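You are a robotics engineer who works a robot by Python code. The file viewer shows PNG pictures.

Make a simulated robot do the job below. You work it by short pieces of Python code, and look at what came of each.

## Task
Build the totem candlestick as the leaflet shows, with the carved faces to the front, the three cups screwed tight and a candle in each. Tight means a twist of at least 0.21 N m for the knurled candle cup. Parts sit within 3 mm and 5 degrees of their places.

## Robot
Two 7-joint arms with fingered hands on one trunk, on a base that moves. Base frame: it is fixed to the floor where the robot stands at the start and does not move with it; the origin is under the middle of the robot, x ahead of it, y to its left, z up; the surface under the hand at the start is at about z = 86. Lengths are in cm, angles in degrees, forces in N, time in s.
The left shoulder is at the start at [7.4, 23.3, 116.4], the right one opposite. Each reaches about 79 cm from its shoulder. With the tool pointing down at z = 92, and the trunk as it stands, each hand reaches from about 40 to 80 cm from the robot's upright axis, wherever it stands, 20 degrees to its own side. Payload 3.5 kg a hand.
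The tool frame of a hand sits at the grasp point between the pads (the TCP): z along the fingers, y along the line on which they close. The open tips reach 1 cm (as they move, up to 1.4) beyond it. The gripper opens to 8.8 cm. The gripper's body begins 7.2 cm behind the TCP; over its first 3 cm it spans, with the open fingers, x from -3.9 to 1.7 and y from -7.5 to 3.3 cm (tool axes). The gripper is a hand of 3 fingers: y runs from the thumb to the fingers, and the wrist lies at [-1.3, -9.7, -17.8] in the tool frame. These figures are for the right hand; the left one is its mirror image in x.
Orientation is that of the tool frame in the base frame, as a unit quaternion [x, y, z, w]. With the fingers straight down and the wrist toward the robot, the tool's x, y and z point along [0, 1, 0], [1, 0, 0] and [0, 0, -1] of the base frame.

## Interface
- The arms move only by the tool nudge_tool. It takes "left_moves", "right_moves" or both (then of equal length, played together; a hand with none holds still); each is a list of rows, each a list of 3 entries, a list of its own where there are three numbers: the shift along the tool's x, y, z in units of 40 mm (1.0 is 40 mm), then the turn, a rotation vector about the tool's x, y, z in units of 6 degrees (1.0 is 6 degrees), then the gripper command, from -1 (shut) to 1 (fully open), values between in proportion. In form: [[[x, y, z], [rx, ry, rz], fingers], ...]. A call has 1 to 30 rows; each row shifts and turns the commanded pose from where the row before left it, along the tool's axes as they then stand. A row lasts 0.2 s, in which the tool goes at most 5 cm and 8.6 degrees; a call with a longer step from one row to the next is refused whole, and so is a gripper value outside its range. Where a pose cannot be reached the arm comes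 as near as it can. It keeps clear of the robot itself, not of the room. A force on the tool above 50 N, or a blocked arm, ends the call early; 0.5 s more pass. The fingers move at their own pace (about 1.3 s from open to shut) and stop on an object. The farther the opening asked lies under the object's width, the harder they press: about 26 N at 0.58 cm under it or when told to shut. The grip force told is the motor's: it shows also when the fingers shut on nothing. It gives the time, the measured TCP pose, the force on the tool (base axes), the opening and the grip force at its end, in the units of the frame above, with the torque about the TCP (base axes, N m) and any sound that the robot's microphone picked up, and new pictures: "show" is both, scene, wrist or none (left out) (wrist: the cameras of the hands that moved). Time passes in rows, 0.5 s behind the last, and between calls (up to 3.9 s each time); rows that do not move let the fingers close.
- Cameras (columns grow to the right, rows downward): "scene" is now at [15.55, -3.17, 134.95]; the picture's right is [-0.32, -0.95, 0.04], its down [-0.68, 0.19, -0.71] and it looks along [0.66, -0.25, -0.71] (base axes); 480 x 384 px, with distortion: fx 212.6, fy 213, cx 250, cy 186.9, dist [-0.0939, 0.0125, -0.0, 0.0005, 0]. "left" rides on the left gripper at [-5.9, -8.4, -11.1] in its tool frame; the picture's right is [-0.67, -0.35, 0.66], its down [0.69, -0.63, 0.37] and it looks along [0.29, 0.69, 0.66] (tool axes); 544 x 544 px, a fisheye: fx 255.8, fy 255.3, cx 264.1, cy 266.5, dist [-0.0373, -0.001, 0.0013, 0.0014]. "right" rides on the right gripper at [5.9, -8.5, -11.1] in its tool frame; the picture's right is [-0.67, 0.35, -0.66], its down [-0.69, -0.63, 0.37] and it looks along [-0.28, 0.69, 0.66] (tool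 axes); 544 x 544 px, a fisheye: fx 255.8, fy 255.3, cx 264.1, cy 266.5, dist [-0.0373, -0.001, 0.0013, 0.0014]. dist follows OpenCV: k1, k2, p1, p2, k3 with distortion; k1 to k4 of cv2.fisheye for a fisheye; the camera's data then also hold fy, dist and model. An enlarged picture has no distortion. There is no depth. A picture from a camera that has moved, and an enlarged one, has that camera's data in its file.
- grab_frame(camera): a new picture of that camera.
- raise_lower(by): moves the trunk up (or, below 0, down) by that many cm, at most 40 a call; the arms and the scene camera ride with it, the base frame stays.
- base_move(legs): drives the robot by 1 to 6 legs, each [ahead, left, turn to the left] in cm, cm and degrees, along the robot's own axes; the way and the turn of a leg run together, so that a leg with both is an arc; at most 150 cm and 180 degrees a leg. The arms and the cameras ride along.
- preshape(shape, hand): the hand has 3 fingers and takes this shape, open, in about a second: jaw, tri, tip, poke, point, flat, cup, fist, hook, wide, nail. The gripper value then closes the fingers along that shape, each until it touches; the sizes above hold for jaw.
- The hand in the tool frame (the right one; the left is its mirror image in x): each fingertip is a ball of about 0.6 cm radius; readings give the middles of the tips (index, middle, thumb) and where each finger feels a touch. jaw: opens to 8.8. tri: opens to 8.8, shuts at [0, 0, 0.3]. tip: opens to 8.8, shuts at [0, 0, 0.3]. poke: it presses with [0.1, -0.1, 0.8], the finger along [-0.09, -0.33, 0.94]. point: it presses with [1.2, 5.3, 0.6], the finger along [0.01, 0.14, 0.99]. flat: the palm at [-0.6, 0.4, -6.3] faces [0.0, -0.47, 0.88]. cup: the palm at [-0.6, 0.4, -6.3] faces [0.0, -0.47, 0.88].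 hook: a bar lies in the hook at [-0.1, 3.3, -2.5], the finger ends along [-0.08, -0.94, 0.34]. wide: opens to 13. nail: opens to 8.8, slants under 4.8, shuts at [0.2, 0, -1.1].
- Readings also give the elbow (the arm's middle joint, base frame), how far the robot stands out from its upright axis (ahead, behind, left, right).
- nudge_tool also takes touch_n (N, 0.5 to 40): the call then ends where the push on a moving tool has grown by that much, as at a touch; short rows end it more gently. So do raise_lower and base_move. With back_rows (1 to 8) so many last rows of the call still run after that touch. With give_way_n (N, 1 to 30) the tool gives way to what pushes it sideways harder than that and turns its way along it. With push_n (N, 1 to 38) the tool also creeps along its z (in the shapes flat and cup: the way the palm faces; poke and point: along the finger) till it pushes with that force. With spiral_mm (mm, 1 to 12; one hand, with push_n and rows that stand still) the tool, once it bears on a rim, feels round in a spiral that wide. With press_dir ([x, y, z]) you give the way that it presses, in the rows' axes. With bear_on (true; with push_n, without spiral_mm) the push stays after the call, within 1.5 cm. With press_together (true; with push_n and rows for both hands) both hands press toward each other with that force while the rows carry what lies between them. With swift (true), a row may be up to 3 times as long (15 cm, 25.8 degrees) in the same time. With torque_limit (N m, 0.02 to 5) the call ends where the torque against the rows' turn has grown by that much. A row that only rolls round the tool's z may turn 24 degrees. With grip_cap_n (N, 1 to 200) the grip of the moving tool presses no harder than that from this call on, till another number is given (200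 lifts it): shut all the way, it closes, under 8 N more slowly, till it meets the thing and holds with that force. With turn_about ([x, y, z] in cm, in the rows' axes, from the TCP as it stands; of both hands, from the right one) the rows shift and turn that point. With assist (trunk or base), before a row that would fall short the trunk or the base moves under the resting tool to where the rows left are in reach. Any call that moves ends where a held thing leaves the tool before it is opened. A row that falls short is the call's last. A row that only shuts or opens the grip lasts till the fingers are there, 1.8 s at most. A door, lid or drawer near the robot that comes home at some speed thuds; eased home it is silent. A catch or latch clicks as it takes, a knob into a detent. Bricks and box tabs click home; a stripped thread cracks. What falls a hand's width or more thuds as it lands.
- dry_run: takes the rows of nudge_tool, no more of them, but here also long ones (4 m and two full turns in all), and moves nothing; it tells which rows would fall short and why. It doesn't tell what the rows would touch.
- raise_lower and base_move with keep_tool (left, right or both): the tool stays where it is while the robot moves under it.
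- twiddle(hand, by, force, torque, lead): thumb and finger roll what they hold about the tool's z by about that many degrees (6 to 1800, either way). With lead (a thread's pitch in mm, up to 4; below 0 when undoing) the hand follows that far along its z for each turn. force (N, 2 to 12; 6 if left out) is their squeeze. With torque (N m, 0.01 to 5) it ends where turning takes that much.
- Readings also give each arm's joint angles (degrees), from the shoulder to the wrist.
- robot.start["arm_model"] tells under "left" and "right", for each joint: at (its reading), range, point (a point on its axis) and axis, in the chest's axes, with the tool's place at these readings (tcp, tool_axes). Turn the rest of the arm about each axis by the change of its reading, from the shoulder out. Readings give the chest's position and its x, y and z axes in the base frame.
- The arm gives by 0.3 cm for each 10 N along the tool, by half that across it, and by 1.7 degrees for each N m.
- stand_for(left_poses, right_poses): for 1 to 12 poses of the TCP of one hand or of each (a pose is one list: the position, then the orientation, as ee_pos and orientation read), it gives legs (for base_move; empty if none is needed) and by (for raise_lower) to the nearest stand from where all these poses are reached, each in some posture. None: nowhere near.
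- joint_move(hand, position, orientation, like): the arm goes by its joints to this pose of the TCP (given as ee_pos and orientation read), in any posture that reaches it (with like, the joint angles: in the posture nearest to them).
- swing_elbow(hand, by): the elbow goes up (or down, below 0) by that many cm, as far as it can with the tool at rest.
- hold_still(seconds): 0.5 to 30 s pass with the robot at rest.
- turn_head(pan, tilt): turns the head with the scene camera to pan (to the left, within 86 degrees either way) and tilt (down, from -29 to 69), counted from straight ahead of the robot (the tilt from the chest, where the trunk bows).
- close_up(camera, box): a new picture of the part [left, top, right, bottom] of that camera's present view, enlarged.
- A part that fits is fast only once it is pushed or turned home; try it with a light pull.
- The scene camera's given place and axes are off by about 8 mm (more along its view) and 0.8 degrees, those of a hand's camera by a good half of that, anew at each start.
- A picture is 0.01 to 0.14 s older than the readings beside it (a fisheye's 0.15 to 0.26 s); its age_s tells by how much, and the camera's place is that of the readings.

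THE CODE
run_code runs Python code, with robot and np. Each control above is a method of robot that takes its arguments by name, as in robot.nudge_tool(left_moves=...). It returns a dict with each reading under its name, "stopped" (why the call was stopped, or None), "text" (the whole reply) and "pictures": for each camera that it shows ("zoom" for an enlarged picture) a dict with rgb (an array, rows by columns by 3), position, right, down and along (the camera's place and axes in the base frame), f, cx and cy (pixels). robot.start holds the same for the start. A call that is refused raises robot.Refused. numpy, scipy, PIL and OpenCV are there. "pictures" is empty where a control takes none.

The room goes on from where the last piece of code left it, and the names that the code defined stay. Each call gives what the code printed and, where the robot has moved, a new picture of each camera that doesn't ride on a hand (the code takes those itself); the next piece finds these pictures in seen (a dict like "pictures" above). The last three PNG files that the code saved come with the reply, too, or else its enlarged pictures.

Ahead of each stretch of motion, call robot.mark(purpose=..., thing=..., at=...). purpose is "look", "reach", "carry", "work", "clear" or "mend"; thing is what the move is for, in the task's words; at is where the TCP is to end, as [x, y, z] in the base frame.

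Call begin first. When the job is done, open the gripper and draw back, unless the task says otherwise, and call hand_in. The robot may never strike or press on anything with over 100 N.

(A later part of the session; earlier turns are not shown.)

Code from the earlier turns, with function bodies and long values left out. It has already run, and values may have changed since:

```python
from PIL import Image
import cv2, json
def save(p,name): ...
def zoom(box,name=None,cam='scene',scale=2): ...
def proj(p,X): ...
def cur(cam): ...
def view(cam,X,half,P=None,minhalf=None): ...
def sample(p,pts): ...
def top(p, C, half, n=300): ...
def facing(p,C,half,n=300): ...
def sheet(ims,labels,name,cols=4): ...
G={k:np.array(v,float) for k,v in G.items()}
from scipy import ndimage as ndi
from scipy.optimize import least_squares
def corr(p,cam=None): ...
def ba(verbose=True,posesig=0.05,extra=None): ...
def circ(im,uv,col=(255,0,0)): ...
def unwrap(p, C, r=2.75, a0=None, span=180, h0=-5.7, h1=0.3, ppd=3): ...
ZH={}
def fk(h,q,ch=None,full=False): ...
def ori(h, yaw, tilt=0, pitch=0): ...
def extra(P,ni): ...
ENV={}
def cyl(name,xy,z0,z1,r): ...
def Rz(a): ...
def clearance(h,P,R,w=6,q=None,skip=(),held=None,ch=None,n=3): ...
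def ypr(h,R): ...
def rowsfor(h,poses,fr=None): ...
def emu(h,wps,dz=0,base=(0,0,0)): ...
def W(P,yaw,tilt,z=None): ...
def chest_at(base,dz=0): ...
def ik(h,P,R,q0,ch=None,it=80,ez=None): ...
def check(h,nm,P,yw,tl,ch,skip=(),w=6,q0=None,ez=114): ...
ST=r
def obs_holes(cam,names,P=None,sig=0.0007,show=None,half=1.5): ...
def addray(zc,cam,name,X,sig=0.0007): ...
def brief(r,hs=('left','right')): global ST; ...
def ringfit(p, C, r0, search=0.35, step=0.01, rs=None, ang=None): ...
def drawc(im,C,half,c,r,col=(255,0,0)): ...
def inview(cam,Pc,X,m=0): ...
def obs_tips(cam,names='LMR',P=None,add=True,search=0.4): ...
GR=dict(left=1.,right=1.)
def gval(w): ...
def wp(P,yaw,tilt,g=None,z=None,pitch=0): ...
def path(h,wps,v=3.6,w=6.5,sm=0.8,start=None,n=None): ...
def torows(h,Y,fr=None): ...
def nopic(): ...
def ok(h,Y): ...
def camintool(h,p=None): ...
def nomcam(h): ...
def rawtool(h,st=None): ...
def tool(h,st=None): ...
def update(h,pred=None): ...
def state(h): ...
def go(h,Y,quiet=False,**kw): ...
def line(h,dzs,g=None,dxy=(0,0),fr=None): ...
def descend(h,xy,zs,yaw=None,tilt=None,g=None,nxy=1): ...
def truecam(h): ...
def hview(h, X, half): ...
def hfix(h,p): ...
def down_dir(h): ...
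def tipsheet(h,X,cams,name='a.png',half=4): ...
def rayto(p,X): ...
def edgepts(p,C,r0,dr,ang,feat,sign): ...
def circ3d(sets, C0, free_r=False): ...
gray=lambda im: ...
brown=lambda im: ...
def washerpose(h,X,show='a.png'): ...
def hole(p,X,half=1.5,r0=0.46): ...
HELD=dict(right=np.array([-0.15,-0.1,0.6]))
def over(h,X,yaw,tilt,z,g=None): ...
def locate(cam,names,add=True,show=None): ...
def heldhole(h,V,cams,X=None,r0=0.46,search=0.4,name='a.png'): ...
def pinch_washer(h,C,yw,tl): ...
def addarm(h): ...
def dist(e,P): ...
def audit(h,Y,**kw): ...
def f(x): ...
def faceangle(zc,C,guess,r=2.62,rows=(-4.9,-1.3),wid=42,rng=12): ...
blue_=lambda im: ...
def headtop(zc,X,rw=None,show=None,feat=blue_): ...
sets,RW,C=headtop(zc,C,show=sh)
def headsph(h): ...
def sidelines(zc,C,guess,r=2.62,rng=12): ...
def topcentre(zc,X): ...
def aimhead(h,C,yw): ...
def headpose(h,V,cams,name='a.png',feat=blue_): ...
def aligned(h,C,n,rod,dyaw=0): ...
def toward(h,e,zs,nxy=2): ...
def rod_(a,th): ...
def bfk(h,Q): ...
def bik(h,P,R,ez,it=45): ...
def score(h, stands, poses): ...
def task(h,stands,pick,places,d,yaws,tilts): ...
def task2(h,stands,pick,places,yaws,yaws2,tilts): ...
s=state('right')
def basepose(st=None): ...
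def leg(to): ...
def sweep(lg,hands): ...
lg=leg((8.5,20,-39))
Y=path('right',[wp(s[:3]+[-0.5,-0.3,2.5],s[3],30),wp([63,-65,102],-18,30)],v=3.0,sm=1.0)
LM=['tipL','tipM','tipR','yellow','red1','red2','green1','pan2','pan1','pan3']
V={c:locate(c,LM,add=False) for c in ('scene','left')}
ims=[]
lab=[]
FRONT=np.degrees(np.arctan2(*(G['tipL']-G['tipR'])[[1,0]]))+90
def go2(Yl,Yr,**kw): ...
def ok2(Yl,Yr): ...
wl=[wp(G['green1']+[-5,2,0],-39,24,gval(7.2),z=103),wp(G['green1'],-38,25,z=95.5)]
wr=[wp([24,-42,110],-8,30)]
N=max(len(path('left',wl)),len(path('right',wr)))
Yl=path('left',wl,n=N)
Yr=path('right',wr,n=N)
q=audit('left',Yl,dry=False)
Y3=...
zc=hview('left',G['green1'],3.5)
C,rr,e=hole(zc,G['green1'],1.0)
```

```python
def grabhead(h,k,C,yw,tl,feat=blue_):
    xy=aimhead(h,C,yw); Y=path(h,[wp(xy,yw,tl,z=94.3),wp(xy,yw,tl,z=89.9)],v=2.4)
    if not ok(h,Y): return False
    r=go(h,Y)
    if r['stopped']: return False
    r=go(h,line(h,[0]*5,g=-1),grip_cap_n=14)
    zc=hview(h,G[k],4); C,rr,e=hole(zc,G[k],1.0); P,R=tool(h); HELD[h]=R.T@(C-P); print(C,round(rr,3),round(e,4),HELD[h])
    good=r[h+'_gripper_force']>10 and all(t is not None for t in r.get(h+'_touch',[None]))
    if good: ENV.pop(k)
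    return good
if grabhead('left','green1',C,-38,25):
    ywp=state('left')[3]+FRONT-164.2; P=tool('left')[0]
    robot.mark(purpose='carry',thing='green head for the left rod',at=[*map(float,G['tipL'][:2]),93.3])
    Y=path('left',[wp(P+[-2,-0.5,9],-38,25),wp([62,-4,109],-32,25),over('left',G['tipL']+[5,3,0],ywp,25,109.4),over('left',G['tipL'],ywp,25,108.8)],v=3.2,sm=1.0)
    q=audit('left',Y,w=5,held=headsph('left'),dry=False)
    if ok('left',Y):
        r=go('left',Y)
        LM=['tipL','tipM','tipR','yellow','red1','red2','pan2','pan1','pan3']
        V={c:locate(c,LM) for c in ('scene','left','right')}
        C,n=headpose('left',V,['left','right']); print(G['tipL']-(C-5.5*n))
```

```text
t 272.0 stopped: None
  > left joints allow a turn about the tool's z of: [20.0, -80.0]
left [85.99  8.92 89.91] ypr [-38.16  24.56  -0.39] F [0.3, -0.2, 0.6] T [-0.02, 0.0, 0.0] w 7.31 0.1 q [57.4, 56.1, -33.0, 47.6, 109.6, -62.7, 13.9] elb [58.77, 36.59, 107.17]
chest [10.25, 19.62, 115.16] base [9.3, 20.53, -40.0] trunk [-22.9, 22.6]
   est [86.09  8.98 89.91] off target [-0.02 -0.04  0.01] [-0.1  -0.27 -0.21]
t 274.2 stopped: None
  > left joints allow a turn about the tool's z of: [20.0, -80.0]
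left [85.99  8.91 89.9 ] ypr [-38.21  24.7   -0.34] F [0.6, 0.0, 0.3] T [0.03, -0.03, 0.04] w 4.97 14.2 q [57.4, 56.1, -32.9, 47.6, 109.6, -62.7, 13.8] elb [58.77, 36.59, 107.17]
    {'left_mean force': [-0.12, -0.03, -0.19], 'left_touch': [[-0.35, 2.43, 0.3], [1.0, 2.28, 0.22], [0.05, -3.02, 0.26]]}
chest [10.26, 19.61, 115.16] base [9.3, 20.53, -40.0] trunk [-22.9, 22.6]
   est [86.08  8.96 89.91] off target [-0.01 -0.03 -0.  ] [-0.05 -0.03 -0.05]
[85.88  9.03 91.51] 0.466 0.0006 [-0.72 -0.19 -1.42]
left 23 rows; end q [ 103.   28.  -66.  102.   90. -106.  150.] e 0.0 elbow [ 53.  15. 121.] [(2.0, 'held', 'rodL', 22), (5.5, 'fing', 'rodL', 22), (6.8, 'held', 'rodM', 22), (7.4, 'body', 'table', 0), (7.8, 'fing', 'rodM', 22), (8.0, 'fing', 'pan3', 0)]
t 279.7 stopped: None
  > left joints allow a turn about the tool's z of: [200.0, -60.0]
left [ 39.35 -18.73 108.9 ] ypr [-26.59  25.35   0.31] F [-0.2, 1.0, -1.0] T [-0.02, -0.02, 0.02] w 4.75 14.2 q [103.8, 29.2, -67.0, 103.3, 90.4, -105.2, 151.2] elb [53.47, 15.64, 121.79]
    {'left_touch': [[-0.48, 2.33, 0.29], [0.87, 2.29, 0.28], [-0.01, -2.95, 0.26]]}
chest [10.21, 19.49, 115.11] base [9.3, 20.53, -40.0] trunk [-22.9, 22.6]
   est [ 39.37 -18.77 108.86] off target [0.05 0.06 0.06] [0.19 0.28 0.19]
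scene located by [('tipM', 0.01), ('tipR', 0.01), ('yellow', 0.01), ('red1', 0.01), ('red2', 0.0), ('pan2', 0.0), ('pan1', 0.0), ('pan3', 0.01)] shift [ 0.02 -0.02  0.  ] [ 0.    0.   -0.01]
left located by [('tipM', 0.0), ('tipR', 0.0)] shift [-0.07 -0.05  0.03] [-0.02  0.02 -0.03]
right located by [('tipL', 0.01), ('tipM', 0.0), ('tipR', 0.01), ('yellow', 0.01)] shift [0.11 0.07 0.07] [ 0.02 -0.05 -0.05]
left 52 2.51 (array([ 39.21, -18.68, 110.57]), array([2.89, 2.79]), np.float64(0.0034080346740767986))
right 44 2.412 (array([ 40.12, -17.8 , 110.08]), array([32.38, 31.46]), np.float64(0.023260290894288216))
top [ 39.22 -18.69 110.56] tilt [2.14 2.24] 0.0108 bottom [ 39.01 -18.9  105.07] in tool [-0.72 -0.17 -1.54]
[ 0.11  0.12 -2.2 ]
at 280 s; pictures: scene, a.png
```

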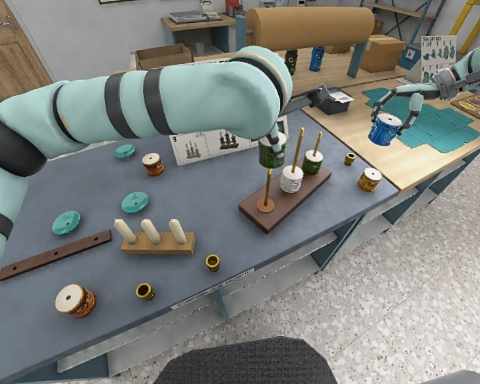

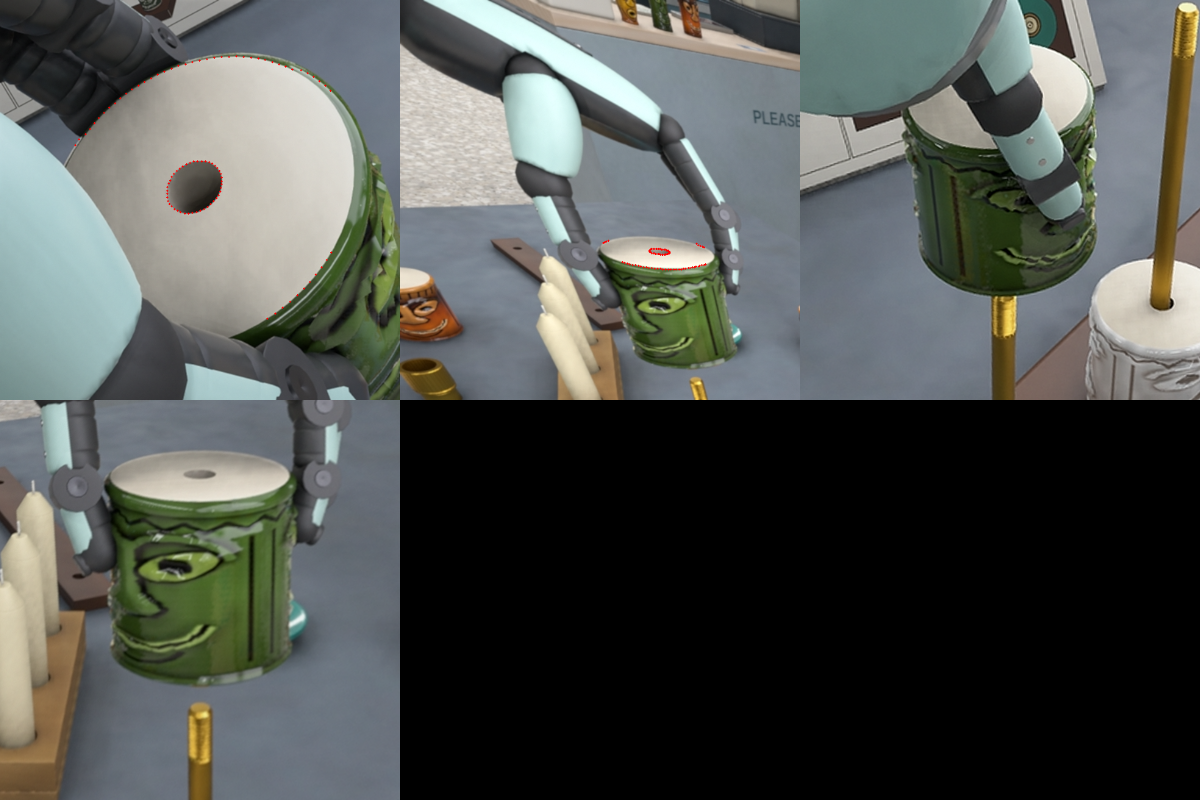

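```python
def colouredge(p,C,r0,dr,ang):
    ang=np.radians(ang); rr=np.linspace(r0-dr,r0+dr,121)
    pts=np.stack([C[0]+np.cos(ang)[:,None]*rr,C[1]+np.sin(ang)[:,None]*rr,np.full((len(ang),len(rr)),C[2])],-1)
    g=sample(p,pts).astype(float); d=np.linalg.norm(ndi.gaussian_filter1d(g,3,axis=1,order=1),axis=2); d=d*np.linspace(0.8,1.2,121); i=d[:,4:-4].argmax(1)+4
    return pts[np.arange(len(i)),i]
def headfull(h,V,side,feat=blue_,name='a.png',X=None):
    P,R=tool(h); X=P+R@HELD[h] if X is None else X; sh=[]
    zc=V[h](X,3.6); C,_,_=ringfit(zc,X,0.46,0.4); sets,r_,C=headtop(zc,C,RW,None,feat); C,tl,e=circ3d(sets,C)
    sets,r_,C=headtop(zc,C,RW,sh,feat); C,tl,e=circ3d(sets,C); print('hand only',C,tl,len(sets[1][1]))
    zs={c:V[c](C-[0,0,3.5],5) for c in side}
    for it in range(2):
        n=np.r_[np.tan(np.radians(tl)),1]; n/=np.linalg.norm(n); B=C-5.42*n; al=list(sets)
        for c,z in zs.items():
            az=np.degrees(np.arctan2(*(z['position']-B)[[1,0]])); al.append((z,colouredge(z,B,2.72,0.3,az+np.arange(-84,85,3)),2.72,-5.42))
        def f(x):
            n=np.array([x[3],x[4],1.]); n/=np.linalg.norm(n); out=[]
            for i,(p,pts,r,hh) in enumerate(al):
                if i>1: r=r+x[5]; hh=hh+x[6]
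                o=p['position']; d=pts-o; c=x[:3]+hh*n; Xp=o+d*(((c-o)@n)/(d@n))[:,None]; out.append((np.linalg.norm(Xp-c,axis=1)-r)*(0.6 if i>1 else 1))
            return np.r_[np.concatenate(out),x[5:]*0.15]
        s=least_squares(f,np.r_[C,np.tan(np.radians(tl)),0,0],loss='cauchy',f_scale=0.01); C=s.x[:3]; tl=np.degrees(np.arctan(s.x[3:5]))
    n=np.r_[s.x[3:5],1]; n/=np.linalg.norm(n)
    for (z,pts,_,_) in al[2:]:
        im=z['rgb'].copy()
        for u in proj(z,pts): cv2.circle(im,tuple(np.round(u).astype(int)),1,(255,0,0),-1)
        k=400/im.shape[0]; im=cv2.resize(im,None,fx=k,fy=k); o=(im.shape[1]-400)//2; sh.append(np.ascontiguousarray(im[:400,o:o+400]))
    sheet(sh,['']*len(sh),name,3)
    print('top',C,'tilt',tl,'rim',s.x[5:],round(np.median(np.abs(s.fun)),4),'bottom',C-5.5*n,'in tool',R.T@(C-P)); return C,n,zs
C,n,zs_=headfull('left',V,['scene','right']); print(G['tipL']-(C-5.5*n))
Cm=C-3.4*n+[0,0,3.4]; print(sidelines(zs_['scene'],Cm,FRONT-90),sidelines(zs_['right'],Cm,FRONT+90),FRONT-90)
```

```text
hand only [ 39.21 -18.68 110.57] [2.91 2.79] 53
top [ 39.24 -18.7  110.53] tilt [1.85 1.51] rim [0.01 0.04] 0.0079 bottom [ 39.06 -18.84 105.04] in tool [-0.71 -0.15 -1.51]
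[ 0.06  0.06 -2.17]
(np.float64(83.9), np.float64(9.75), np.float64(-0.29)) (np.float64(265.6), np.float64(9.5), np.float64(-0.78)) 85.50677184876088
at 280 s; pictures: a.png
```

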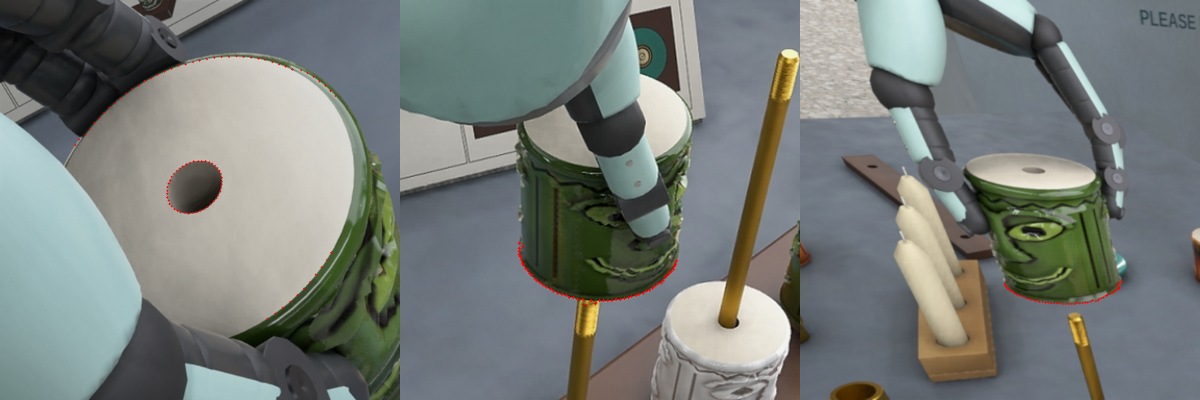

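```python
def thread(h,C,n,rod,ztop,dyaw=0,height=5.5,skip=()):
    e=aligned(h,C,n,G[rod],dyaw); print('aligned',e); zc_=e[2]-(C[2]-height-G[rod][2]); zseat=e[2]-(C[2]-ztop)
    zs=[z for z in zc_+np.array([1.5,1.0,0.5,0.2,-0.05,-0.3,-0.6,-1.0,-1.5,-2.1]) if zseat+0.55<z<e[2]-0.1]
    Y=toward(h,e,zs)
    if not ok(h,Y): return False
    r=go(h,Y,touch_n=4)
    if r['stopped']: return False
    e2=e.copy(); e2[2]=zseat+0.6
    if zs[-1]-e2[2]>0.6:
        Y=path(h,[e2],v=1.4,sm=1.0); audit(h,Y,skip=('base','rod'+rod[-1],'stack'+rod[-1])+tuple(skip),w=5,dry=False)
        if not ok(h,Y): return False
        r=go(h,Y)
        if r['stopped']: return False
    return zseat
zseat=thread('left',C,n,'tipL',94.92,0.7); dz_=C[2]-aligned('left',C,n,G['tipL'])[2]
def checkface(h,rod,dz,cams,feat=blue_):
    V={c:locate(c,LM) for c in cams}; X=np.r_[G[rod][:2],tool(h)[0][2]+dz]; ims=[]
    for c in cams:
        z=V[c](X-[0,0,2.7],4.5); az=np.degrees(np.arctan2(*(z['position']-X)[[1,0]]))%360; g=FRONT-90 if az<FRONT else FRONT+90
        Cc=topcentre(z,X); print(c,'az',round(az),'centre',Cc[0][:2]-X[:2],round(Cc[1],2),'lines err',[round(sidelines(z,x,g)[0]-g,1) for x in (X,Cc[0])],sidelines(z,X,g)); ims.append(facing(z,X-[0,0,3],5,400)[0])
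    sheet(ims,cams,'a.png')
if zseat: checkface('left','tipL',1.67,['scene','right'])
```

```text
aligned [ 39.3  -18.81 108.86 -26.39  23.1   -0.87  -1.  ]
t 282.3 stopped: None
  > left joints allow a turn about the tool's z of: [80.0, -20.0]
left [ 39.48 -18.8  104.49] ypr [-26.53  22.67  -0.91] F [-1.1, 0.1, -1.7] T [0.02, 0.01, -0.01] w 4.72 13.3 q [101.2, 27.0, -71.3, 103.5, 85.9, -105.2, 152.9] elb [52.73, 14.45, 119.9]
    {'left_touch': [[-0.4, 2.25, 0.32], [0.98, 2.32, 0.27], [0.13, -3.06, 0.25]]}
chest [10.18, 19.48, 115.11] base [9.3, 20.53, -40.0] trunk [-22.9, 22.6]
   est [ 39.4  -18.81 104.55] off target [ 0.1  -0.01 -0.04] [-0.09 -0.26 -0.05]
left 11 rows; end q [ 89.  22. -78. 101.  68. -99. 154.] e 0.0 elbow [ 53.  14. 112.] [(1.0, 'body', 'rodL', 7), (5.4, 'fing', 'stackM', 8), (5.9, 'cam', 'rodL', 10), (7.7, 'fore', 'can3', 10), (7.8, 'fing', 'rodM', 0), (8.1, 'body', 'base', 10)]
t 284.9 stopped: None
  > left joints allow a turn about the tool's z of: [220.0, -20.0]
left [ 39.4  -18.94  93.8 ] ypr [-26.46  23.19  -0.85] F [0.1, -3.3, 0.0] T [-0.02, 0.01, 0.0] w 4.74 14.2 q [88.9, 22.8, -77.6, 102.5, 68.7, -99.8, 153.9] elb [52.8, 14.64, 112.04]
    {'left_touch': [[-0.37, 2.39, 0.29], [0.81, 2.3, 0.27], [0.13, -2.96, 0.24]]}
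chest [10.21, 19.42, 115.17] base [9.3, 20.53, -40.0] trunk [-22.9, 22.6]
   est [ 39.36 -18.87  93.83] off target [ 0.05 -0.07 -0.02] [-0.07  0.06  0.01]
scene located by [('tipM', 0.01), ('tipR', 0.01), ('yellow', 0.0), ('red1', 0.01), ('red2', 0.01), ('pan3', 0.0)] shift [ 0.03 -0.01 -0.  ] [-0.01  0.   -0.01]
right located by [('tipL', 0.01), ('tipM', 0.0), ('tipR', 0.01), ('yellow', 0.01)] shift [0.1  0.04 0.06] [ 0.03 -0.04 -0.06]
numpy/_core/fromnumeric.py:3860: RuntimeWarning: Mean of empty slice.
  return _methods._mean(a, axis=axis, dtype=dtype,
numpy/_core/_methods.py:144: RuntimeWarning: invalid value encountered in scalar divide
  ret = ret.dtype.type(ret / rcount)
scene az 123 centre [-39.12  18.78] 0.0 lines err [np.float64(-9.7), np.float64(-12.0)] (np.float64(75.8), np.float64(10.5), np.float64(-0.02))
right az 224 centre [0.2  0.18] 2.57 lines err [np.float64(-0.1), np.float64(0.2)] (np.float64(265.4), np.float64(9.25), np.float64(-1.01))
at 285 s; pictures: scene, a.png
```

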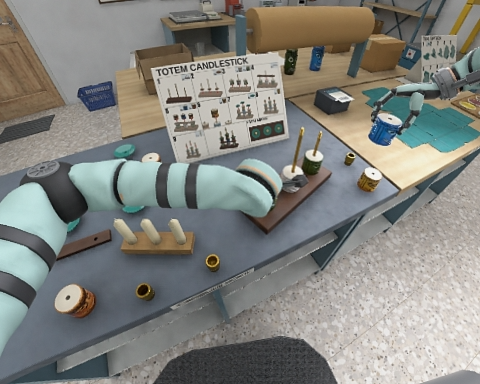

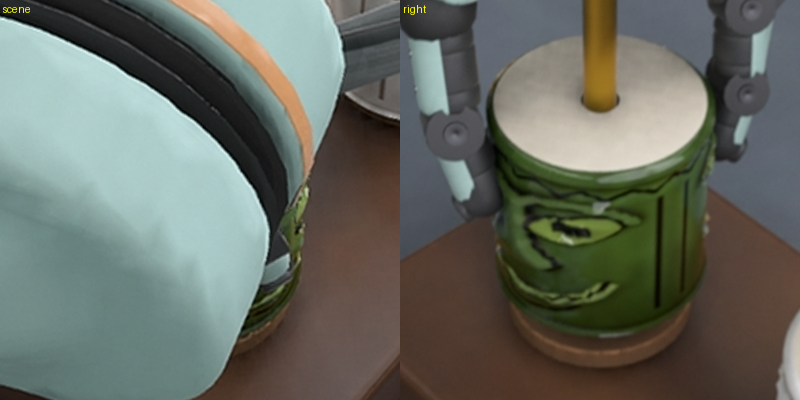

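```python
def seat(h,zseat,dyaw=0,dxy=(0,0),opening=7.2,thing=''):
    e=state(h); e[3]+=dyaw; e[:2]+=dxy
    Y=toward(h,e,zseat+np.array([0.35,0.18,0.04,-0.1,-0.25,-0.4,-0.55]))
    if not ok(h,Y): return False
    r=go(h,Y,touch_n=4)
    if not r['stopped'] or 'force' not in r['stopped']: print('NO SEAT'); return False
    robot.mark(purpose='clear',thing=thing,at=list(map(float,tool(h)[0])))
    r=go(h,line(h,[0],g=gval(opening))); return True
if seat('left',zseat,0,(0,-0.06),thing='green head on the left rod'):
    cyl('stackL',G['tipL'],88,95,2.85)
    V={c:locate(c,LM) for c in ('scene',)}
    for nm in ('barL','barM','barR'):
        zc=V['scene'](G[nm],2.5); Cb,rr,sc=ringfit(zc,G[nm],0.475,0.5); print(nm,Cb,rr,sc,Cb-G[nm])
    bd=(G['barL']-G['barR'])/20; yb=np.degrees(np.arctan2(bd[1],bd[0]))-90; Pg=G['barM']+4*bd
    s=state('left'); ld=Rz(s[3]+90)[:,0]
    Y=path('left',[wp(s[:3]+ld*1.0+[0,0,3.5],s[3],23),wp(s[:3]+ld*5+[0,0,12],-26,20),wp([58,14,106],-24,8,gval(5.2)),wp(Pg,yb,0,z=97),wp(Pg,yb,0,z=90.5)],v=3.6)
    q=audit('left',Y,skip=('base','stackL'))
nopic()
```

```text
t 286.6 stopped: stopped in row 6 (left hand): the force on the tool changed by as much as was asked; the commanded pose now lies on the row's line, as far along as the tool got
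  > left joints allow a turn about the tool's z of: [220.0, -20.0]
  > stopped in row 6 (left hand): the force on the tool changed by as much as was asked; the commanded pose now lies on the row's line, as far along as the tool got
left [ 39.42 -18.8   93.37] ypr [-26.34  23.12  -0.73] F [-1.4, -0.8, 0.3] T [0.03, 0.03, -0.02] w 4.74 14.3 q [88.4, 22.4, -77.9, 101.9, 68.0, -99.4, 153.7] elb [52.67, 14.6, 111.92]
    {'left_touch': [[-0.41, 2.4, 0.24], [0.78, 2.3, 0.26], [0.1, -2.97, 0.12]]}
chest [10.22, 19.52, 114.97] base [9.3, 20.54, -40.0] trunk [-22.8, 22.7]
   est [ 39.37 -18.8   93.4 ] off target [0.01 0.13 0.7 ] [ 0.09 -0.12  0.15]
t 287.8 stopped: None
  > left joints allow a turn about the tool's z of: [220.0, -20.0]
left [ 39.18 -18.84  93.26] ypr [-26.46  23.19  -0.85] F [-0.1, 0.4, 0.0] T [0.02, 0.02, 0.02] w 7.24 0.1 q [88.3, 22.4, -78.0, 102.1, 67.8, -99.5, 153.9] elb [52.8, 14.62, 111.52]
    {'left_mean force': [0.13, 0.03, 0.48]}
chest [10.22, 19.52, 114.97] base [9.3, 20.54, -40.0] trunk [-22.8, 22.7]
   est [ 39.3  -18.81  93.3 ] off target [-0.07 -0.01 -0.09] [-0.05  0.08 -0.08]
scene located by [('tipL', 0.0), ('tipM', 0.01), ('tipR', 0.01), ('yellow', 0.0), ('red1', 0.01), ('red2', 0.01), ('pan3', 0.01)] shift [ 0.03 -0.01 -0.  ] [-0.01 -0.   -0.01]
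barL [71.77 35.95 87.  ] 0.47144077573315957 0.6568975969398425 [-0.21  0.36  0.  ]
barM [68.26 26.77 87.  ] 0.46129523169636727 1.2458455773058268 [-0.05  0.45  0.  ]
barR [64.81 17.2  87.  ] 0.48092397589011 3.8312149884714866 [0.19 0.15 0.  ]
left 23 rows; end q [ 50. 113. -71. 125.  58. -42.  90.] e 0.0 elbow [ 49.  55. 125.] [(1.2, 'body', 'rodL', 0), (2.1, 'body', 'stackL', 0), (2.1, 'fing', 'rodL', 0), (4.4, 'fing', 'pan1', 22), (5.7, 'fing', 'stackM', 0), (6.1, 'cam', 'rodL', 0)]
    every row is in reach
left fingertips at the last pose, as now bent (base frame): [[73.3, 28.1, 89.9], [73.8, 29.4, 90.0], [65.6, 31.6, 90.0]]
at 288 s; pictures: scene, none.png
```

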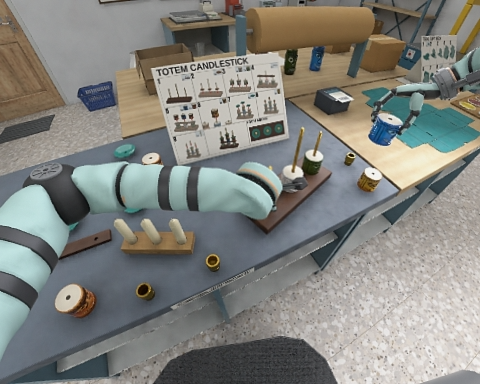

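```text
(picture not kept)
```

```python
for nm in ('barL','barM','barR'): G[nm]=G[nm]+[0.19,0.15,0]
Pg=G['barM']+4*bd; Pp=G['tipM']+0.4*(G['tipL']-G['tipM']); yp=FRONT-180
def trace(h,Y,q=None,every=3):
    q=np.array(ST[h+'_joint angles'] if q is None else q)
    for i,y in enumerate(Y):
        q,e,m=ik(h,y[:3],ori(h,*y[3:6]),q,it=25)
        if i%every==0 or i==len(Y)-1: print(i,y[:5].round(),q.round(),round(e,1),fk(h,q,None,True)[2][3].round())
    return q
s=state('left')
Y=path('left',[wp(s[:3]+ld*1.0+[0,0,3.5],s[3],23),wp(s[:3]+ld*6+[0,0,8],-26,20),wp([60,8,103],-24,12,gval(5.2)),wp(Pg+[0,-5,0],yb,3,z=97),wp(Pg,yb,0,z=90.5)],v=3.6)
q=trace('left',Y); audit('left',Y,skip=('base','stackL'),dry=False)
Y2=path('left',[wp(Pg,yb,0,z=87),wp(Pg+[0,-2,0],yb,0,z=101),wp([55,0,112],-12,0),wp(Pp,yp,0,z=112),wp(Pp,yp,0,z=96)],start=Y[-1]); q=trace('left',Y2,q)
YY=np.r_[Y[::2],Y2[::2]]; print(len(YY),robot.dry_run(left_moves=torows('left',YY))['text'][:300])
```

```text
0 [ 39. -19.  94. -26.  23.] [  89.   23.  -77.  102.   69. -100.  153.] 0.0 [ 53.  15. 112.]
3 [ 42. -13. 101. -26.  20.] [  94.   35.  -72.  114.   84. -107.  154.] 0.0 [ 56.  19. 117.]
6 [ 49.  -5. 102. -25.  17.] [  90.   53.  -68.  126.   88. -105.  146.] 0.0 [ 59.  28. 118.]
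9 [ 56.   3. 103. -24.  14.] [ 82.  73. -62. 131.  89. -97. 129.] 0.0 [ 60.  39. 119.]
12 [ 62.  12. 102. -24.  10.] [ 72.  92. -57. 132.  87. -82. 110.] 0.0 [ 56.  48. 121.]
15 [ 67.  20.  99. -22.   5.] [ 61. 106. -59. 129.  81. -63.  92.] 0.0 [ 52.  54. 124.]
18 [ 70.  28.  93. -22.   1.] [ 51. 113. -67. 125.  66. -46.  86.] 0.0 [ 49.  55. 125.]
20 [ 70.  30.  90. -22.   0.] [ 48. 113. -70. 124.  58. -42.  89.] 0.0 [ 49.  55. 125.]
left 21 rows; end q [ 48. 113. -70. 124.  58. -42.  89.] e 0.0 elbow [ 49.  55. 125.] [(1.2, 'body', 'rodL', 0), (2.1, 'body', 'stackL', 0), (2.1, 'fing', 'rodL', 0), (3.6, 'fing', 'can1', 11), (3.7, 'fing', 'can2', 9), (3.7, 'fing', 'can3', 7)]
0 [ 70.  30.  90. -22.   0.] [ 48. 112. -70. 124.  56. -42.  91.] 0.0 [ 50.  55. 124.]
3 [ 70.  29.  93. -22.   0.] [ 51. 115. -67. 126.  67. -45.  85.] 0.0 [ 49.  55. 125.]
6 [ 69.  26. 102. -21.   0.] [ 59. 116. -56. 128.  89. -63.  82.] 0.0 [ 48.  55. 127.]
9 [ 64.  17. 105. -18.   0.] [ 69.  96. -48. 131. 100. -99. 110.] 0.0 [ 55.  50. 122.]
12 [ 59.   8. 109. -15.   0.] [  89.   75.  -56.  126.  115. -126.  137.] 0.0 [ 59.  39. 122.]
15 [ 55.  -1. 112. -12.   0.] [ 106.   57.  -68.  114.  125. -135.  153.] 0.0 [ 58.  28. 126.]
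18 [ 49.  -9. 112.  -9.   0.] [ 119.   38.  -80.   97.  126. -128.  156.] 0.0 [ 53.  19. 130.]
21 [ 43. -18. 112.  -7.   0.] [ 124.   17.  -83.   71.  127. -127.  154.] 0.0 [ 45.  11. 129.]
24 [ 39. -25. 109.  -5.   0.] [ 124.   -4.  -82.   41.  122. -125.  145.] 0.0 [ 36.   5. 125.]
27 [ 39. -25.  99.  -4.   0.] [ 115.   -6.  -87.   45.  113. -115.  147.] 0.0 [ 37.   5. 120.]
29 [ 39. -25.  96.  -4.   0.] [ 112.   -8.  -89.   45.  110. -112.  147.] 0.0 [ 37.   4. 118.]
26 left hand would fall short: row 24, 25 (row 24: the arm would meet the robot's body; short by 2.7 cm and 1.0 degrees; another posture of the arm reaches the last pose; with assist the robot looks for a place from which the rows are in reach)
left fingertips at the last pose, as now bent (base frame)
at 288 s; pictures: scene
```

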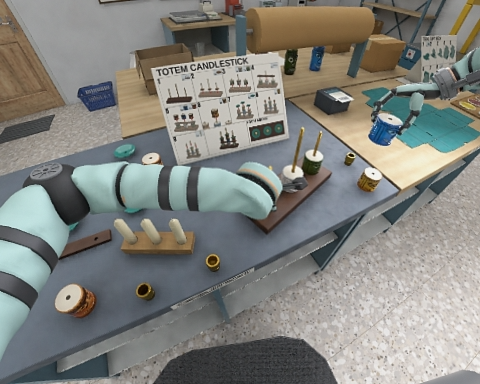

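```python
Rc=corr(cur('right'),'right'); b=basepose(); ims=[]
for zz_ in (15,25,86):
    im=top(Rc,np.array([b[0]+10,b[1]-15,zz_]),45,450); C0=np.array([b[0]+10,b[1]-15,zz_])
    sq=np.array([[23,23],[23,-23],[-23,-23],[-23,23]])@Rz(b[2])[:2,:2].T+b[:2]
    im=circ(im,np.c_[224.5-(sq[:,1]-C0[1])*5,224.5-(sq[:,0]-C0[0])*5]); im=drawc(im,C0,45,b,23,(0,255,0)); ims.append(im)
sheet(ims,['z15','z25','z86'],'a.png',3)
zoom([0,270,180,450],'b.png',cam='right',scale=1)
```

```text
at 288 s; pictures: a.png, b.png
```

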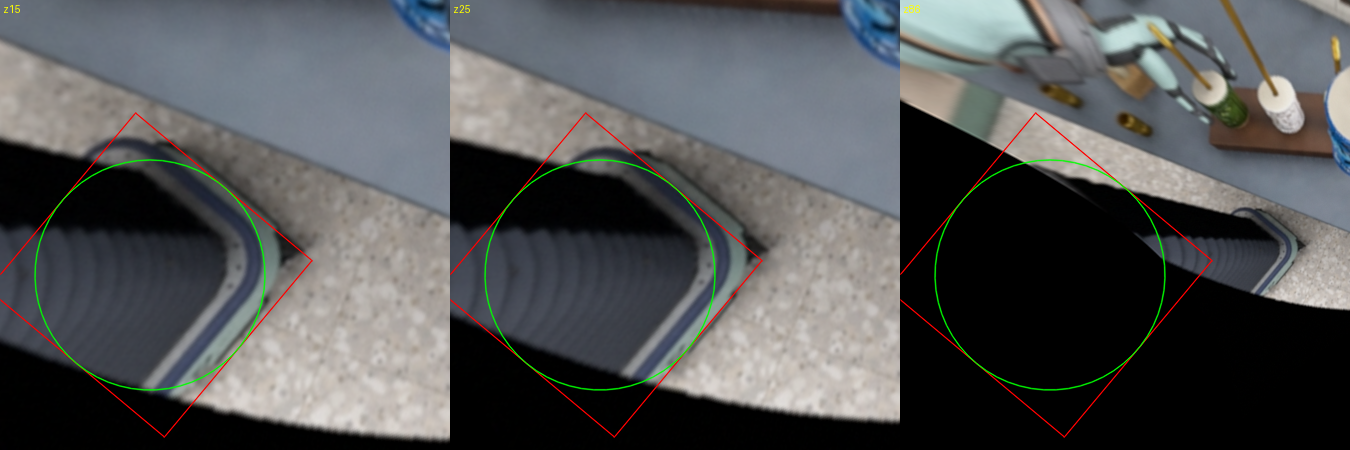

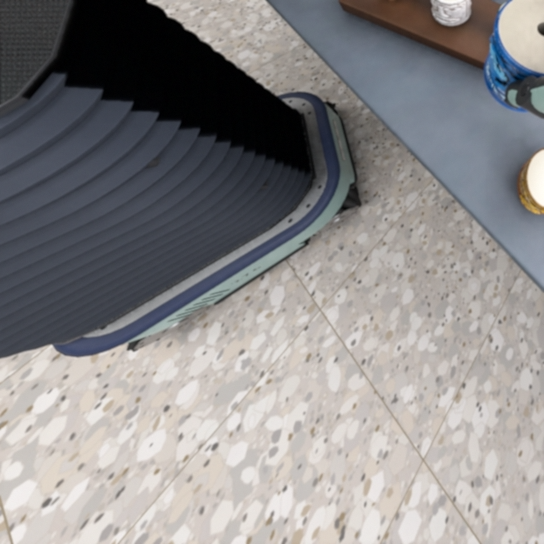

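```python
robot.mark(purpose='reach',thing='cross bar',at=[*map(float,Pg[:2]),87])
Y=path('left',[wp(s[:3]+ld*1.0+[0,0,3.5],s[3],23),wp(s[:3]+ld*6+[0,0,10],-26,20),wp([60,8,105],-24,12,gval(5.0)),wp(Pg+[0,-4,0],yb,2,z=97),wp(Pg,yb,0,z=90)],v=3.6)
audit('left',Y,skip=('base','stackL'),dry=False)
if ok('left',Y): r=go('left',Y)
ims=[]; BH={}
for nm in ('barL','barM','barR'):
    if not inview('left',hfix('left',cur('left')),G[nm]): continue
    zc=hview('left',G[nm],2.5); Cb,rr,sc=ringfit(zc,G[nm],0.475,0.4); print(nm,Cb,rr,sc,Cb-G[nm]); BH[nm]=Cb; ims.append(drawc(top(zc,G[nm],2,250),G[nm],2,Cb,rr))
sheet(ims,list(BH),'a.png'); save(cur('left'),'b.png')
V={c:locate(c,LM) for c in ('scene','right')}
X=np.r_[G['tipL'][:2],94.92]
for c,g in (('scene',FRONT-90),('right',FRONT+90)):
    z=V[c](X-[0,0,2.7],4.5); Cc=topcentre(z,X); print(c,Cc,sidelines(z,X,g),sidelines(z,Cc[0],g),g)
```

```text
left 22 rows; end q [ 46. 112. -68. 124.  57. -42.  90.] e 0.0 elbow [ 50.  55. 124.] [(1.2, 'body', 'rodL', 0), (2.1, 'body', 'stackL', 0), (2.1, 'fing', 'rodL', 0), (4.2, 'fing', 'pan1', 21), (5.2, 'fing', 'can1', 12), (5.5, 'fing', 'can3', 8)]
t 293.2 stopped: None
  > left joints allow a turn about the tool's z of: [10.0, -70.0]
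left [69.64 30.19 89.68] ypr [-21.6    0.03  -0.25] F [-0.5, 0.4, 0.4] T [0.0, 0.01, 0.0] w 5.04 0.0 q [48.0, 112.5, -71.4, 125.1, 54.1, -41.4, 92.4] elb [49.24, 55.75, 124.41]
chest [10.36, 19.76, 115.05] base [9.3, 20.54, -40.0] trunk [-22.8, 22.7]
   est [69.8  30.17 89.8 ] off target [-0.17 -0.01 -0.2 ] [ 0.03  0.08 -0.18]
barL [72.1  36.16 87.  ] 0.4600354762651888 0.955296341247932 [-0.08  0.42  0.  ]
barM [68.65 26.29 87.  ] 0.48092345867658537 4.070701165000451 [ 0.16 -0.19  0.  ]
barR [64.92 16.99 87.  ] 0.47759968195013147 3.971850638972721 [ 0.11 -0.21  0.  ]
scene located by [('tipL', 0.0), ('tipM', 0.01), ('tipR', 0.0), ('yellow', 0.01), ('red1', 0.01), ('red2', 0.0), ('pan2', 0.0), ('pan1', 0.01), ('pan3', 0.01)] shift [ 0.03 -0.01 -0.  ] [-0.01 -0.   -0.01]
right located by [('tipL', 0.01), ('tipM', 0.01), ('tipR', 0.01), ('yellow', 0.01)] shift [-0.03  0.04 -0.03] [ 0.06  0.01 -0.02]
scene (array([ 39.13, -18.69,  94.92]), np.float64(2.5530614999550845), np.float64(0.004696294489803687), np.int64(113)) (np.float64(82.5), np.float64(9.5), np.float64(-1.02)) (np.float64(84.5), np.float64(9.25), np.float64(-1.07)) 85.50677184876088
right (array([ 39.12, -18.74,  94.92]), np.float64(2.5567741507774966), np.float64(0.007863420292675283), np.int64(112)) (np.float64(263.4), np.float64(9.25), np.float64(-1.19)) (np.float64(264.3), np.float64(9.25), np.float64(-1.18)) 265.5067718487609
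at 293 s; pictures: scene, a.png, b.png
```

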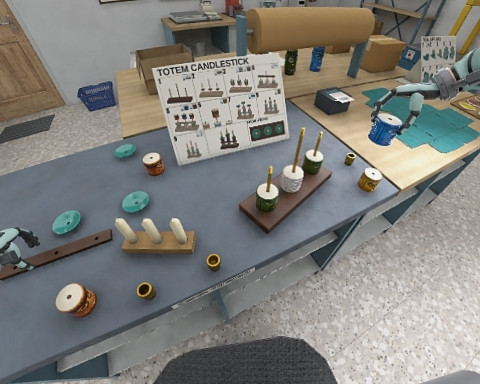

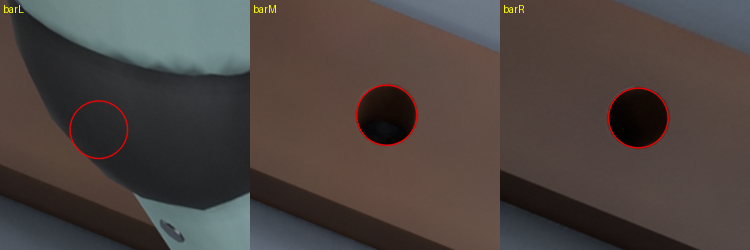

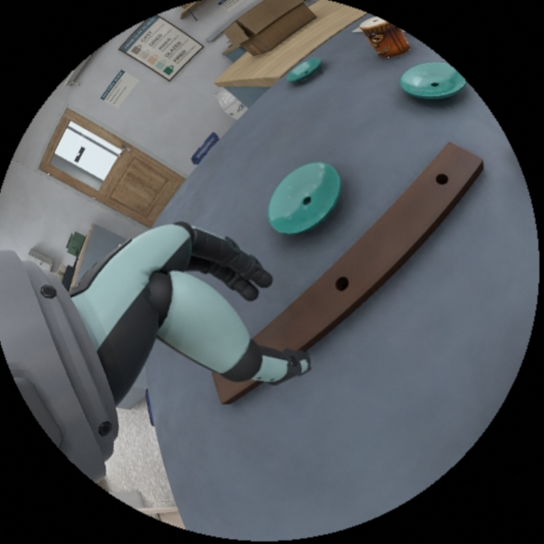

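```python
bd=(BH['barM']-BH['barR']); bd/=np.linalg.norm(bd); yb=np.degrees(np.arctan2(bd[1],bd[0]))-90; Pg=BH['barM']+4*bd+Rz(yb)@[0.05,0,0]
r=go('left',descend('left',Pg[:2],[89.2,88.3,87.6,87.25],yb,0,nxy=2))
r=go('left',line('left',[-0.15,-0.1,0,0]),push_n=3,press_dir=down_dir('left'))
r=go('left',line('left',[0]*5,g=-1),grip_cap_n=20,push_n=3,press_dir=down_dir('left')); print(r['left_fingertips'])
if r['left_gripper_force']>10 and r['left_gripper_width']>2.4:
    robot.mark(purpose='carry',thing='cross bar',at=[*map(float,Pp[:2]),96])
    r=go('left',line('left',[0.5,1.0,1.5,1.5])); print(r['left_fingertips'])
save(cur('left'),'b.png')
P,R=tool('left'); z=corr(view('scene',P-4*bd,15)); Image.fromarray(z['rgb']).resize((720,576)).save('a.png')
```

```text
t 294.5 stopped: None
  > left joints allow a turn about the tool's z of: [10.0, -70.0]
left [70.45 29.87 87.4 ] ypr [-21.6    0.03  -0.25] F [-0.2, 0.4, 0.0] T [0.01, -0.01, 0.03] w 5.04 0.0 q [46.4, 108.4, -72.1, 122.1, 49.5, -41.1, 95.0] elb [50.88, 54.72, 122.72]
chest [10.36, 19.76, 115.05] base [9.3, 20.54, -40.0] trunk [-22.8, 22.7]
   est [70.29 29.96 87.33] off target [ 0.1  -0.02  0.08] [ 0.18  0.08 -0.2 ]
t 295.5 stopped: None
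  > left joints allow a turn about the tool's z of: [10.0, -70.0]
left [70.36 29.96 87.04] ypr [-21.6   -0.16   0.03] F [0.1, -0.5, 2.2] T [-0.06, -0.12, 0.04] w 5.09 0.0 q [46.2, 107.8, -72.1, 121.7, 49.5, -41.5, 95.0] elb [51.09, 54.65, 122.56]
    {'left_mean force': [0.73, -0.3, 4.35], 'left_touch': [[-0.87, 3.31, 0.95], [0.67, 3.04, 1.01], None]}
chest [10.2, 19.71, 115.03] base [9.3, 20.53, -40.0] trunk [-22.8, 22.7]
   est [70.33 29.93 87.02] off target [ 0.04 -0.02 -0.06] [ 0.14 -0.16  0.18]
t 297.0 stopped: None
  > left joints allow a turn about the tool's z of: [10.0, -70.0]
left [70.41 30.   87.07] ypr [-21.6   -0.06   0.09] F [1.0, 0.2, 3.2] T [0.02, 0.04, -0.01] w 2.76 3.9 q [46.2, 107.9, -72.1, 121.7, 49.9, -41.4, 94.6] elb [50.85, 54.68, 122.61]
    {'left_mean force': [0.63, -0.28, 3.61], 'left_touch': [[-0.56, 1.45, 0.55], None, [-0.19, -2.47, 0.79]]}
chest [10.25, 19.7, 115.02] base [9.3, 20.53, -40.0] trunk [-22.8, 22.7]
   est [70.39 29.93 87.1 ] off target [ 0.06 -0.    0.08] [-0.04  0.05  0.08]
[[-0.51, 1.64, 0.22], [0.89, 1.91, 0.29], [0.04, -2.44, 0.34]]
at 297 s; pictures: scene, b.png, a.png
```

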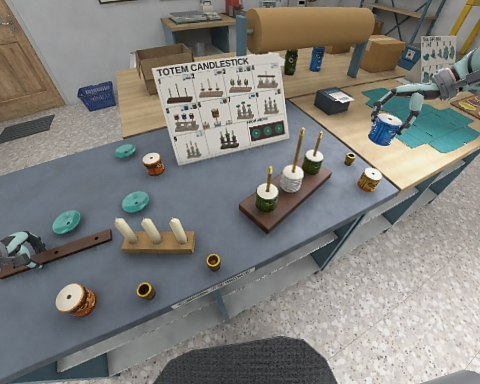

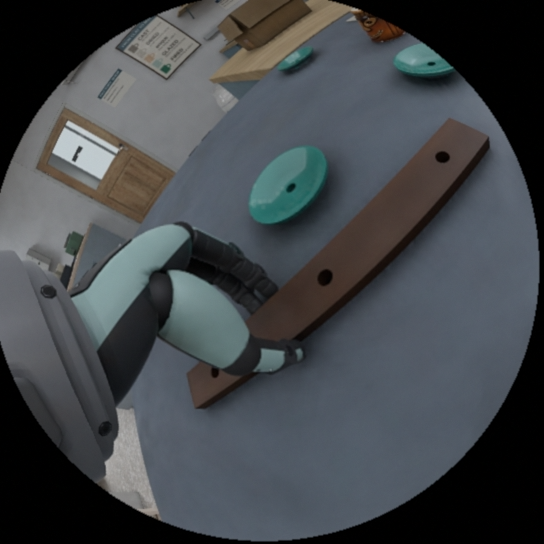

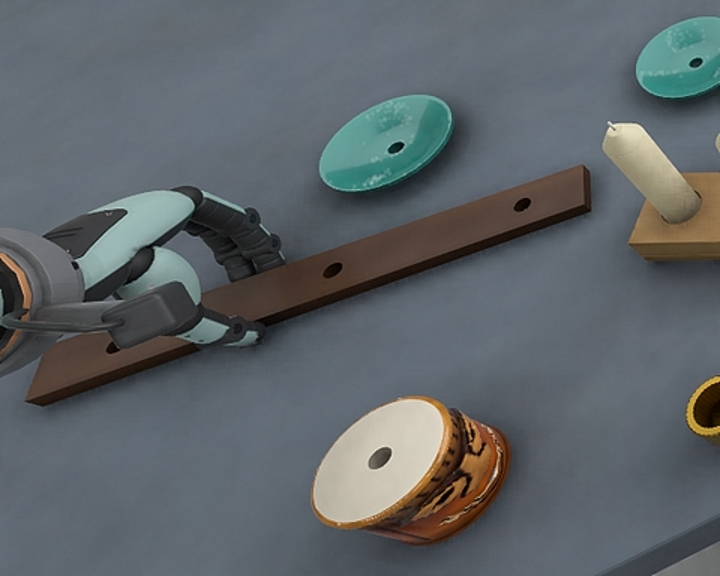

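```python
r=go('left',line('left',[0]*4,g=-1),grip_cap_n=20,push_n=4,press_dir=down_dir('left')); print(r['left_fingertips'])
P,R=tool('left'); z=corr(view('scene',P,4)); zh=hview('left',P,4); sheet([facing(z,P,4,500)[0],facing(zh,P,4,500)[0]],['',''],'a.png')
```

```text
t 298.0 stopped: None
  > left joints allow a turn about the tool's z of: [10.0, -70.0]
left [70.41 30.   87.04] ypr [-21.6   -0.06   0.09] F [0.7, -0.3, 3.7] T [-0.03, -0.06, 0.02] w 2.24 20.1 q [46.2, 107.8, -72.1, 121.7, 49.8, -41.5, 94.7] elb [50.67, 54.67, 122.2]
    {'left_mean force': [0.54, 0.26, 2.77], 'left_touch': [[-0.66, 1.43, 0.42], [0.94, 1.44, 0.24], [0.0, -1.86, 0.32]]}
chest [10.24, 19.72, 115.03] base [9.3, 20.54, -40.0] trunk [-22.8, 22.7]
   est [70.39 29.93 87.06] off target [ 0.    0.   -0.03] [-0.01 -0.01 -0.01]
[[-0.51, 1.64, 0.22], [1.02, 1.69, 0.3], [0.05, -2.21, 0.29]]
at 298 s; pictures: scene, a.png
```

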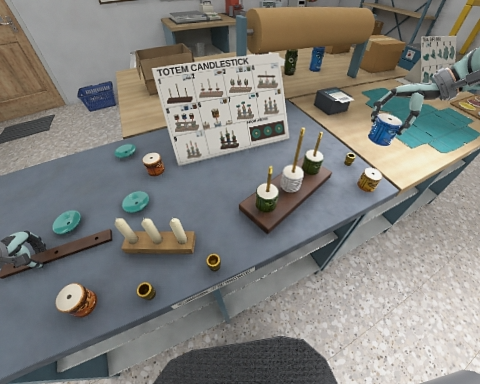

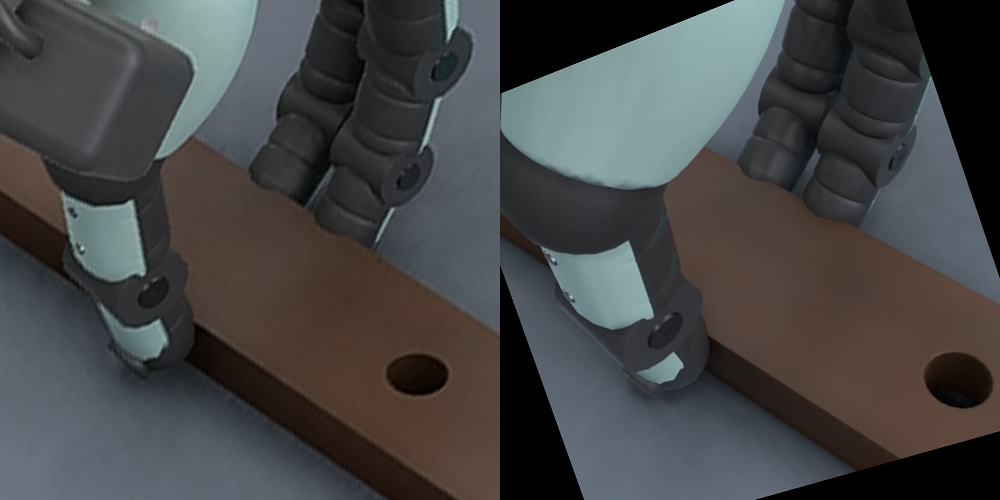

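```python
robot.mark(purpose='carry',thing='cross bar',at=[*map(float,Pp[:2]),96])
s=state('left'); barsph=np.array([[x,y,0.5,0.7] for x in np.arange(-17,9.6,1.5) for y in (-1.2,0.8)])
Y=path('left',[wp(s[:3]+[0,0,3],s[3],0),wp(s[:3]+[-1,-2,15],s[3],0),wp([58,6,111.5],-10,0)],v=[1.5,2.6,2.8],sm=1.0)
audit('left',Y,held=barsph,w=2.5,dry=False)
if ok('left',Y): r=go('left',Y); print(r['left_fingertips'])
def emu2(h,poses,to,keep=False):
    # dry run as if the robot stood at `to`
    b=basepose(); Q=Rz(b[2]-to[2]); out=[]
    for y in poses: out.append((np.r_[b[:2],0]+Q@(np.array(y[:3])-np.r_[to[:2],0]),Q@ori(h,*y[3:5]),GR[h]))
    return robot.dry_run(**{h+'_moves':rowsfor(h,out)})['text'].split('\n')[0][:200]
for to in [(9.1,20.5,-40),(10.5,16.5,-44),(9.5,14,-44),(9,13,-42)]:
    print(to,emu2('left',[W([50,-10,112],-6,0),W(Pp,yp,0,112),W(Pp,yp,0,104),W(Pp,yp,0,95.5)],to))
    print('    pan3',emu2('left',[W(G['pan3'],0,0,100),W(G['pan3'],0,0,87.5)],to),emu2('left',[W(G['pan3'],15,20,100),W(G['pan3'],15,20,87.5)],to))
save(cur('left'),'b.png')
```

```text
left 19 rows; end q [  99.   69.  -63.  121.  124. -134.  149.] e 0.0 elbow [ 59.  35. 125.] [(2.9, 'held', 'pan1', 0), (3.6, 'fing', 'pan1', 0), (4.2, 'held', 'rack', 2), (4.6, 'body', 'table', 0), (4.9, 'held', 'can1', 7), (5.8, 'held', 'pan2', 0)]
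t 302.9 stopped: None
  > left joints allow a turn about the tool's z of: [130.0, -60.0]
left [ 57.96   6.1  111.32] ypr [-10.23  -0.09  -0.07] F [-0.2, -0.5, -1.1] T [0.03, -0.01, -0.02] w 2.25 20.0 q [101.0, 70.7, -64.4, 122.8, 123.6, -131.6, 147.9] elb [58.57, 35.99, 125.3]
    {'left_touch': [[-0.59, 1.32, 0.33], [0.95, 1.26, 0.36], [-0.11, -1.97, 0.34]]}
chest [10.24, 19.6, 115.08] base [9.3, 20.53, -40.0] trunk [-22.7, 22.7]
   est [ 57.95   6.05 111.42] off target [-0.05  0.05 -0.08] [-0.14 -0.03 -0.03]
[[-0.58, 1.59, 0.31], [0.89, 1.67, 0.36], [-0.05, -2.18, 0.28]]
(9.1, 20.5, -40) left hand would fall short: row 2, 3 (row 2: the arm would meet the robot's body; short by 2.4 cm and 0.0 degrees; another posture of the arm reaches the last pose; with assist the robot looks for a p
    pan3 left hand would fall short: row 1, 2 (row 1: the arm is stretched; short by 5.4 cm and 1.0 degrees; the last pose is in reach with the trunk moved by -15.0 cm; with assist the robot looks for a place  left hand would fall short: row 1, 2 (row 1: the arm is stretched; short by 2.3 cm and 2.0 degrees; the last pose is in reach with the trunk moved by -15.0 cm; with assist the robot looks for a place 
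(10.5, 16.5, -44) every row is in reach
    pan3 left hand would fall short: row 2 (row 2: the arm is stretched; short by 10.5 cm and 0.0 degrees; the last pose is in reach with the trunk moved by -15.0 cm; with assist the robot looks for a place fr every row is in reach
(9.5, 14, -44) every row is in reach
    pan3 left hand would fall short: row 2 (row 2: the arm is stretched; short by 4.2 cm and 0.0 degrees; the last pose is in reach with the trunk moved by -10.0 cm; with assist the robot looks for a place fro every row is in reach
(9, 13, -42) every row is in reach
    pan3 left hand would fall short: row 1, 2 (row 1: the arm is stretched; short by 0.5 cm and 0.0 degrees; the last pose is in reach with the trunk moved by -15.0 cm; with assist the robot looks for a place  every row is in reach
at 303 s; pictures: scene, b.png
```

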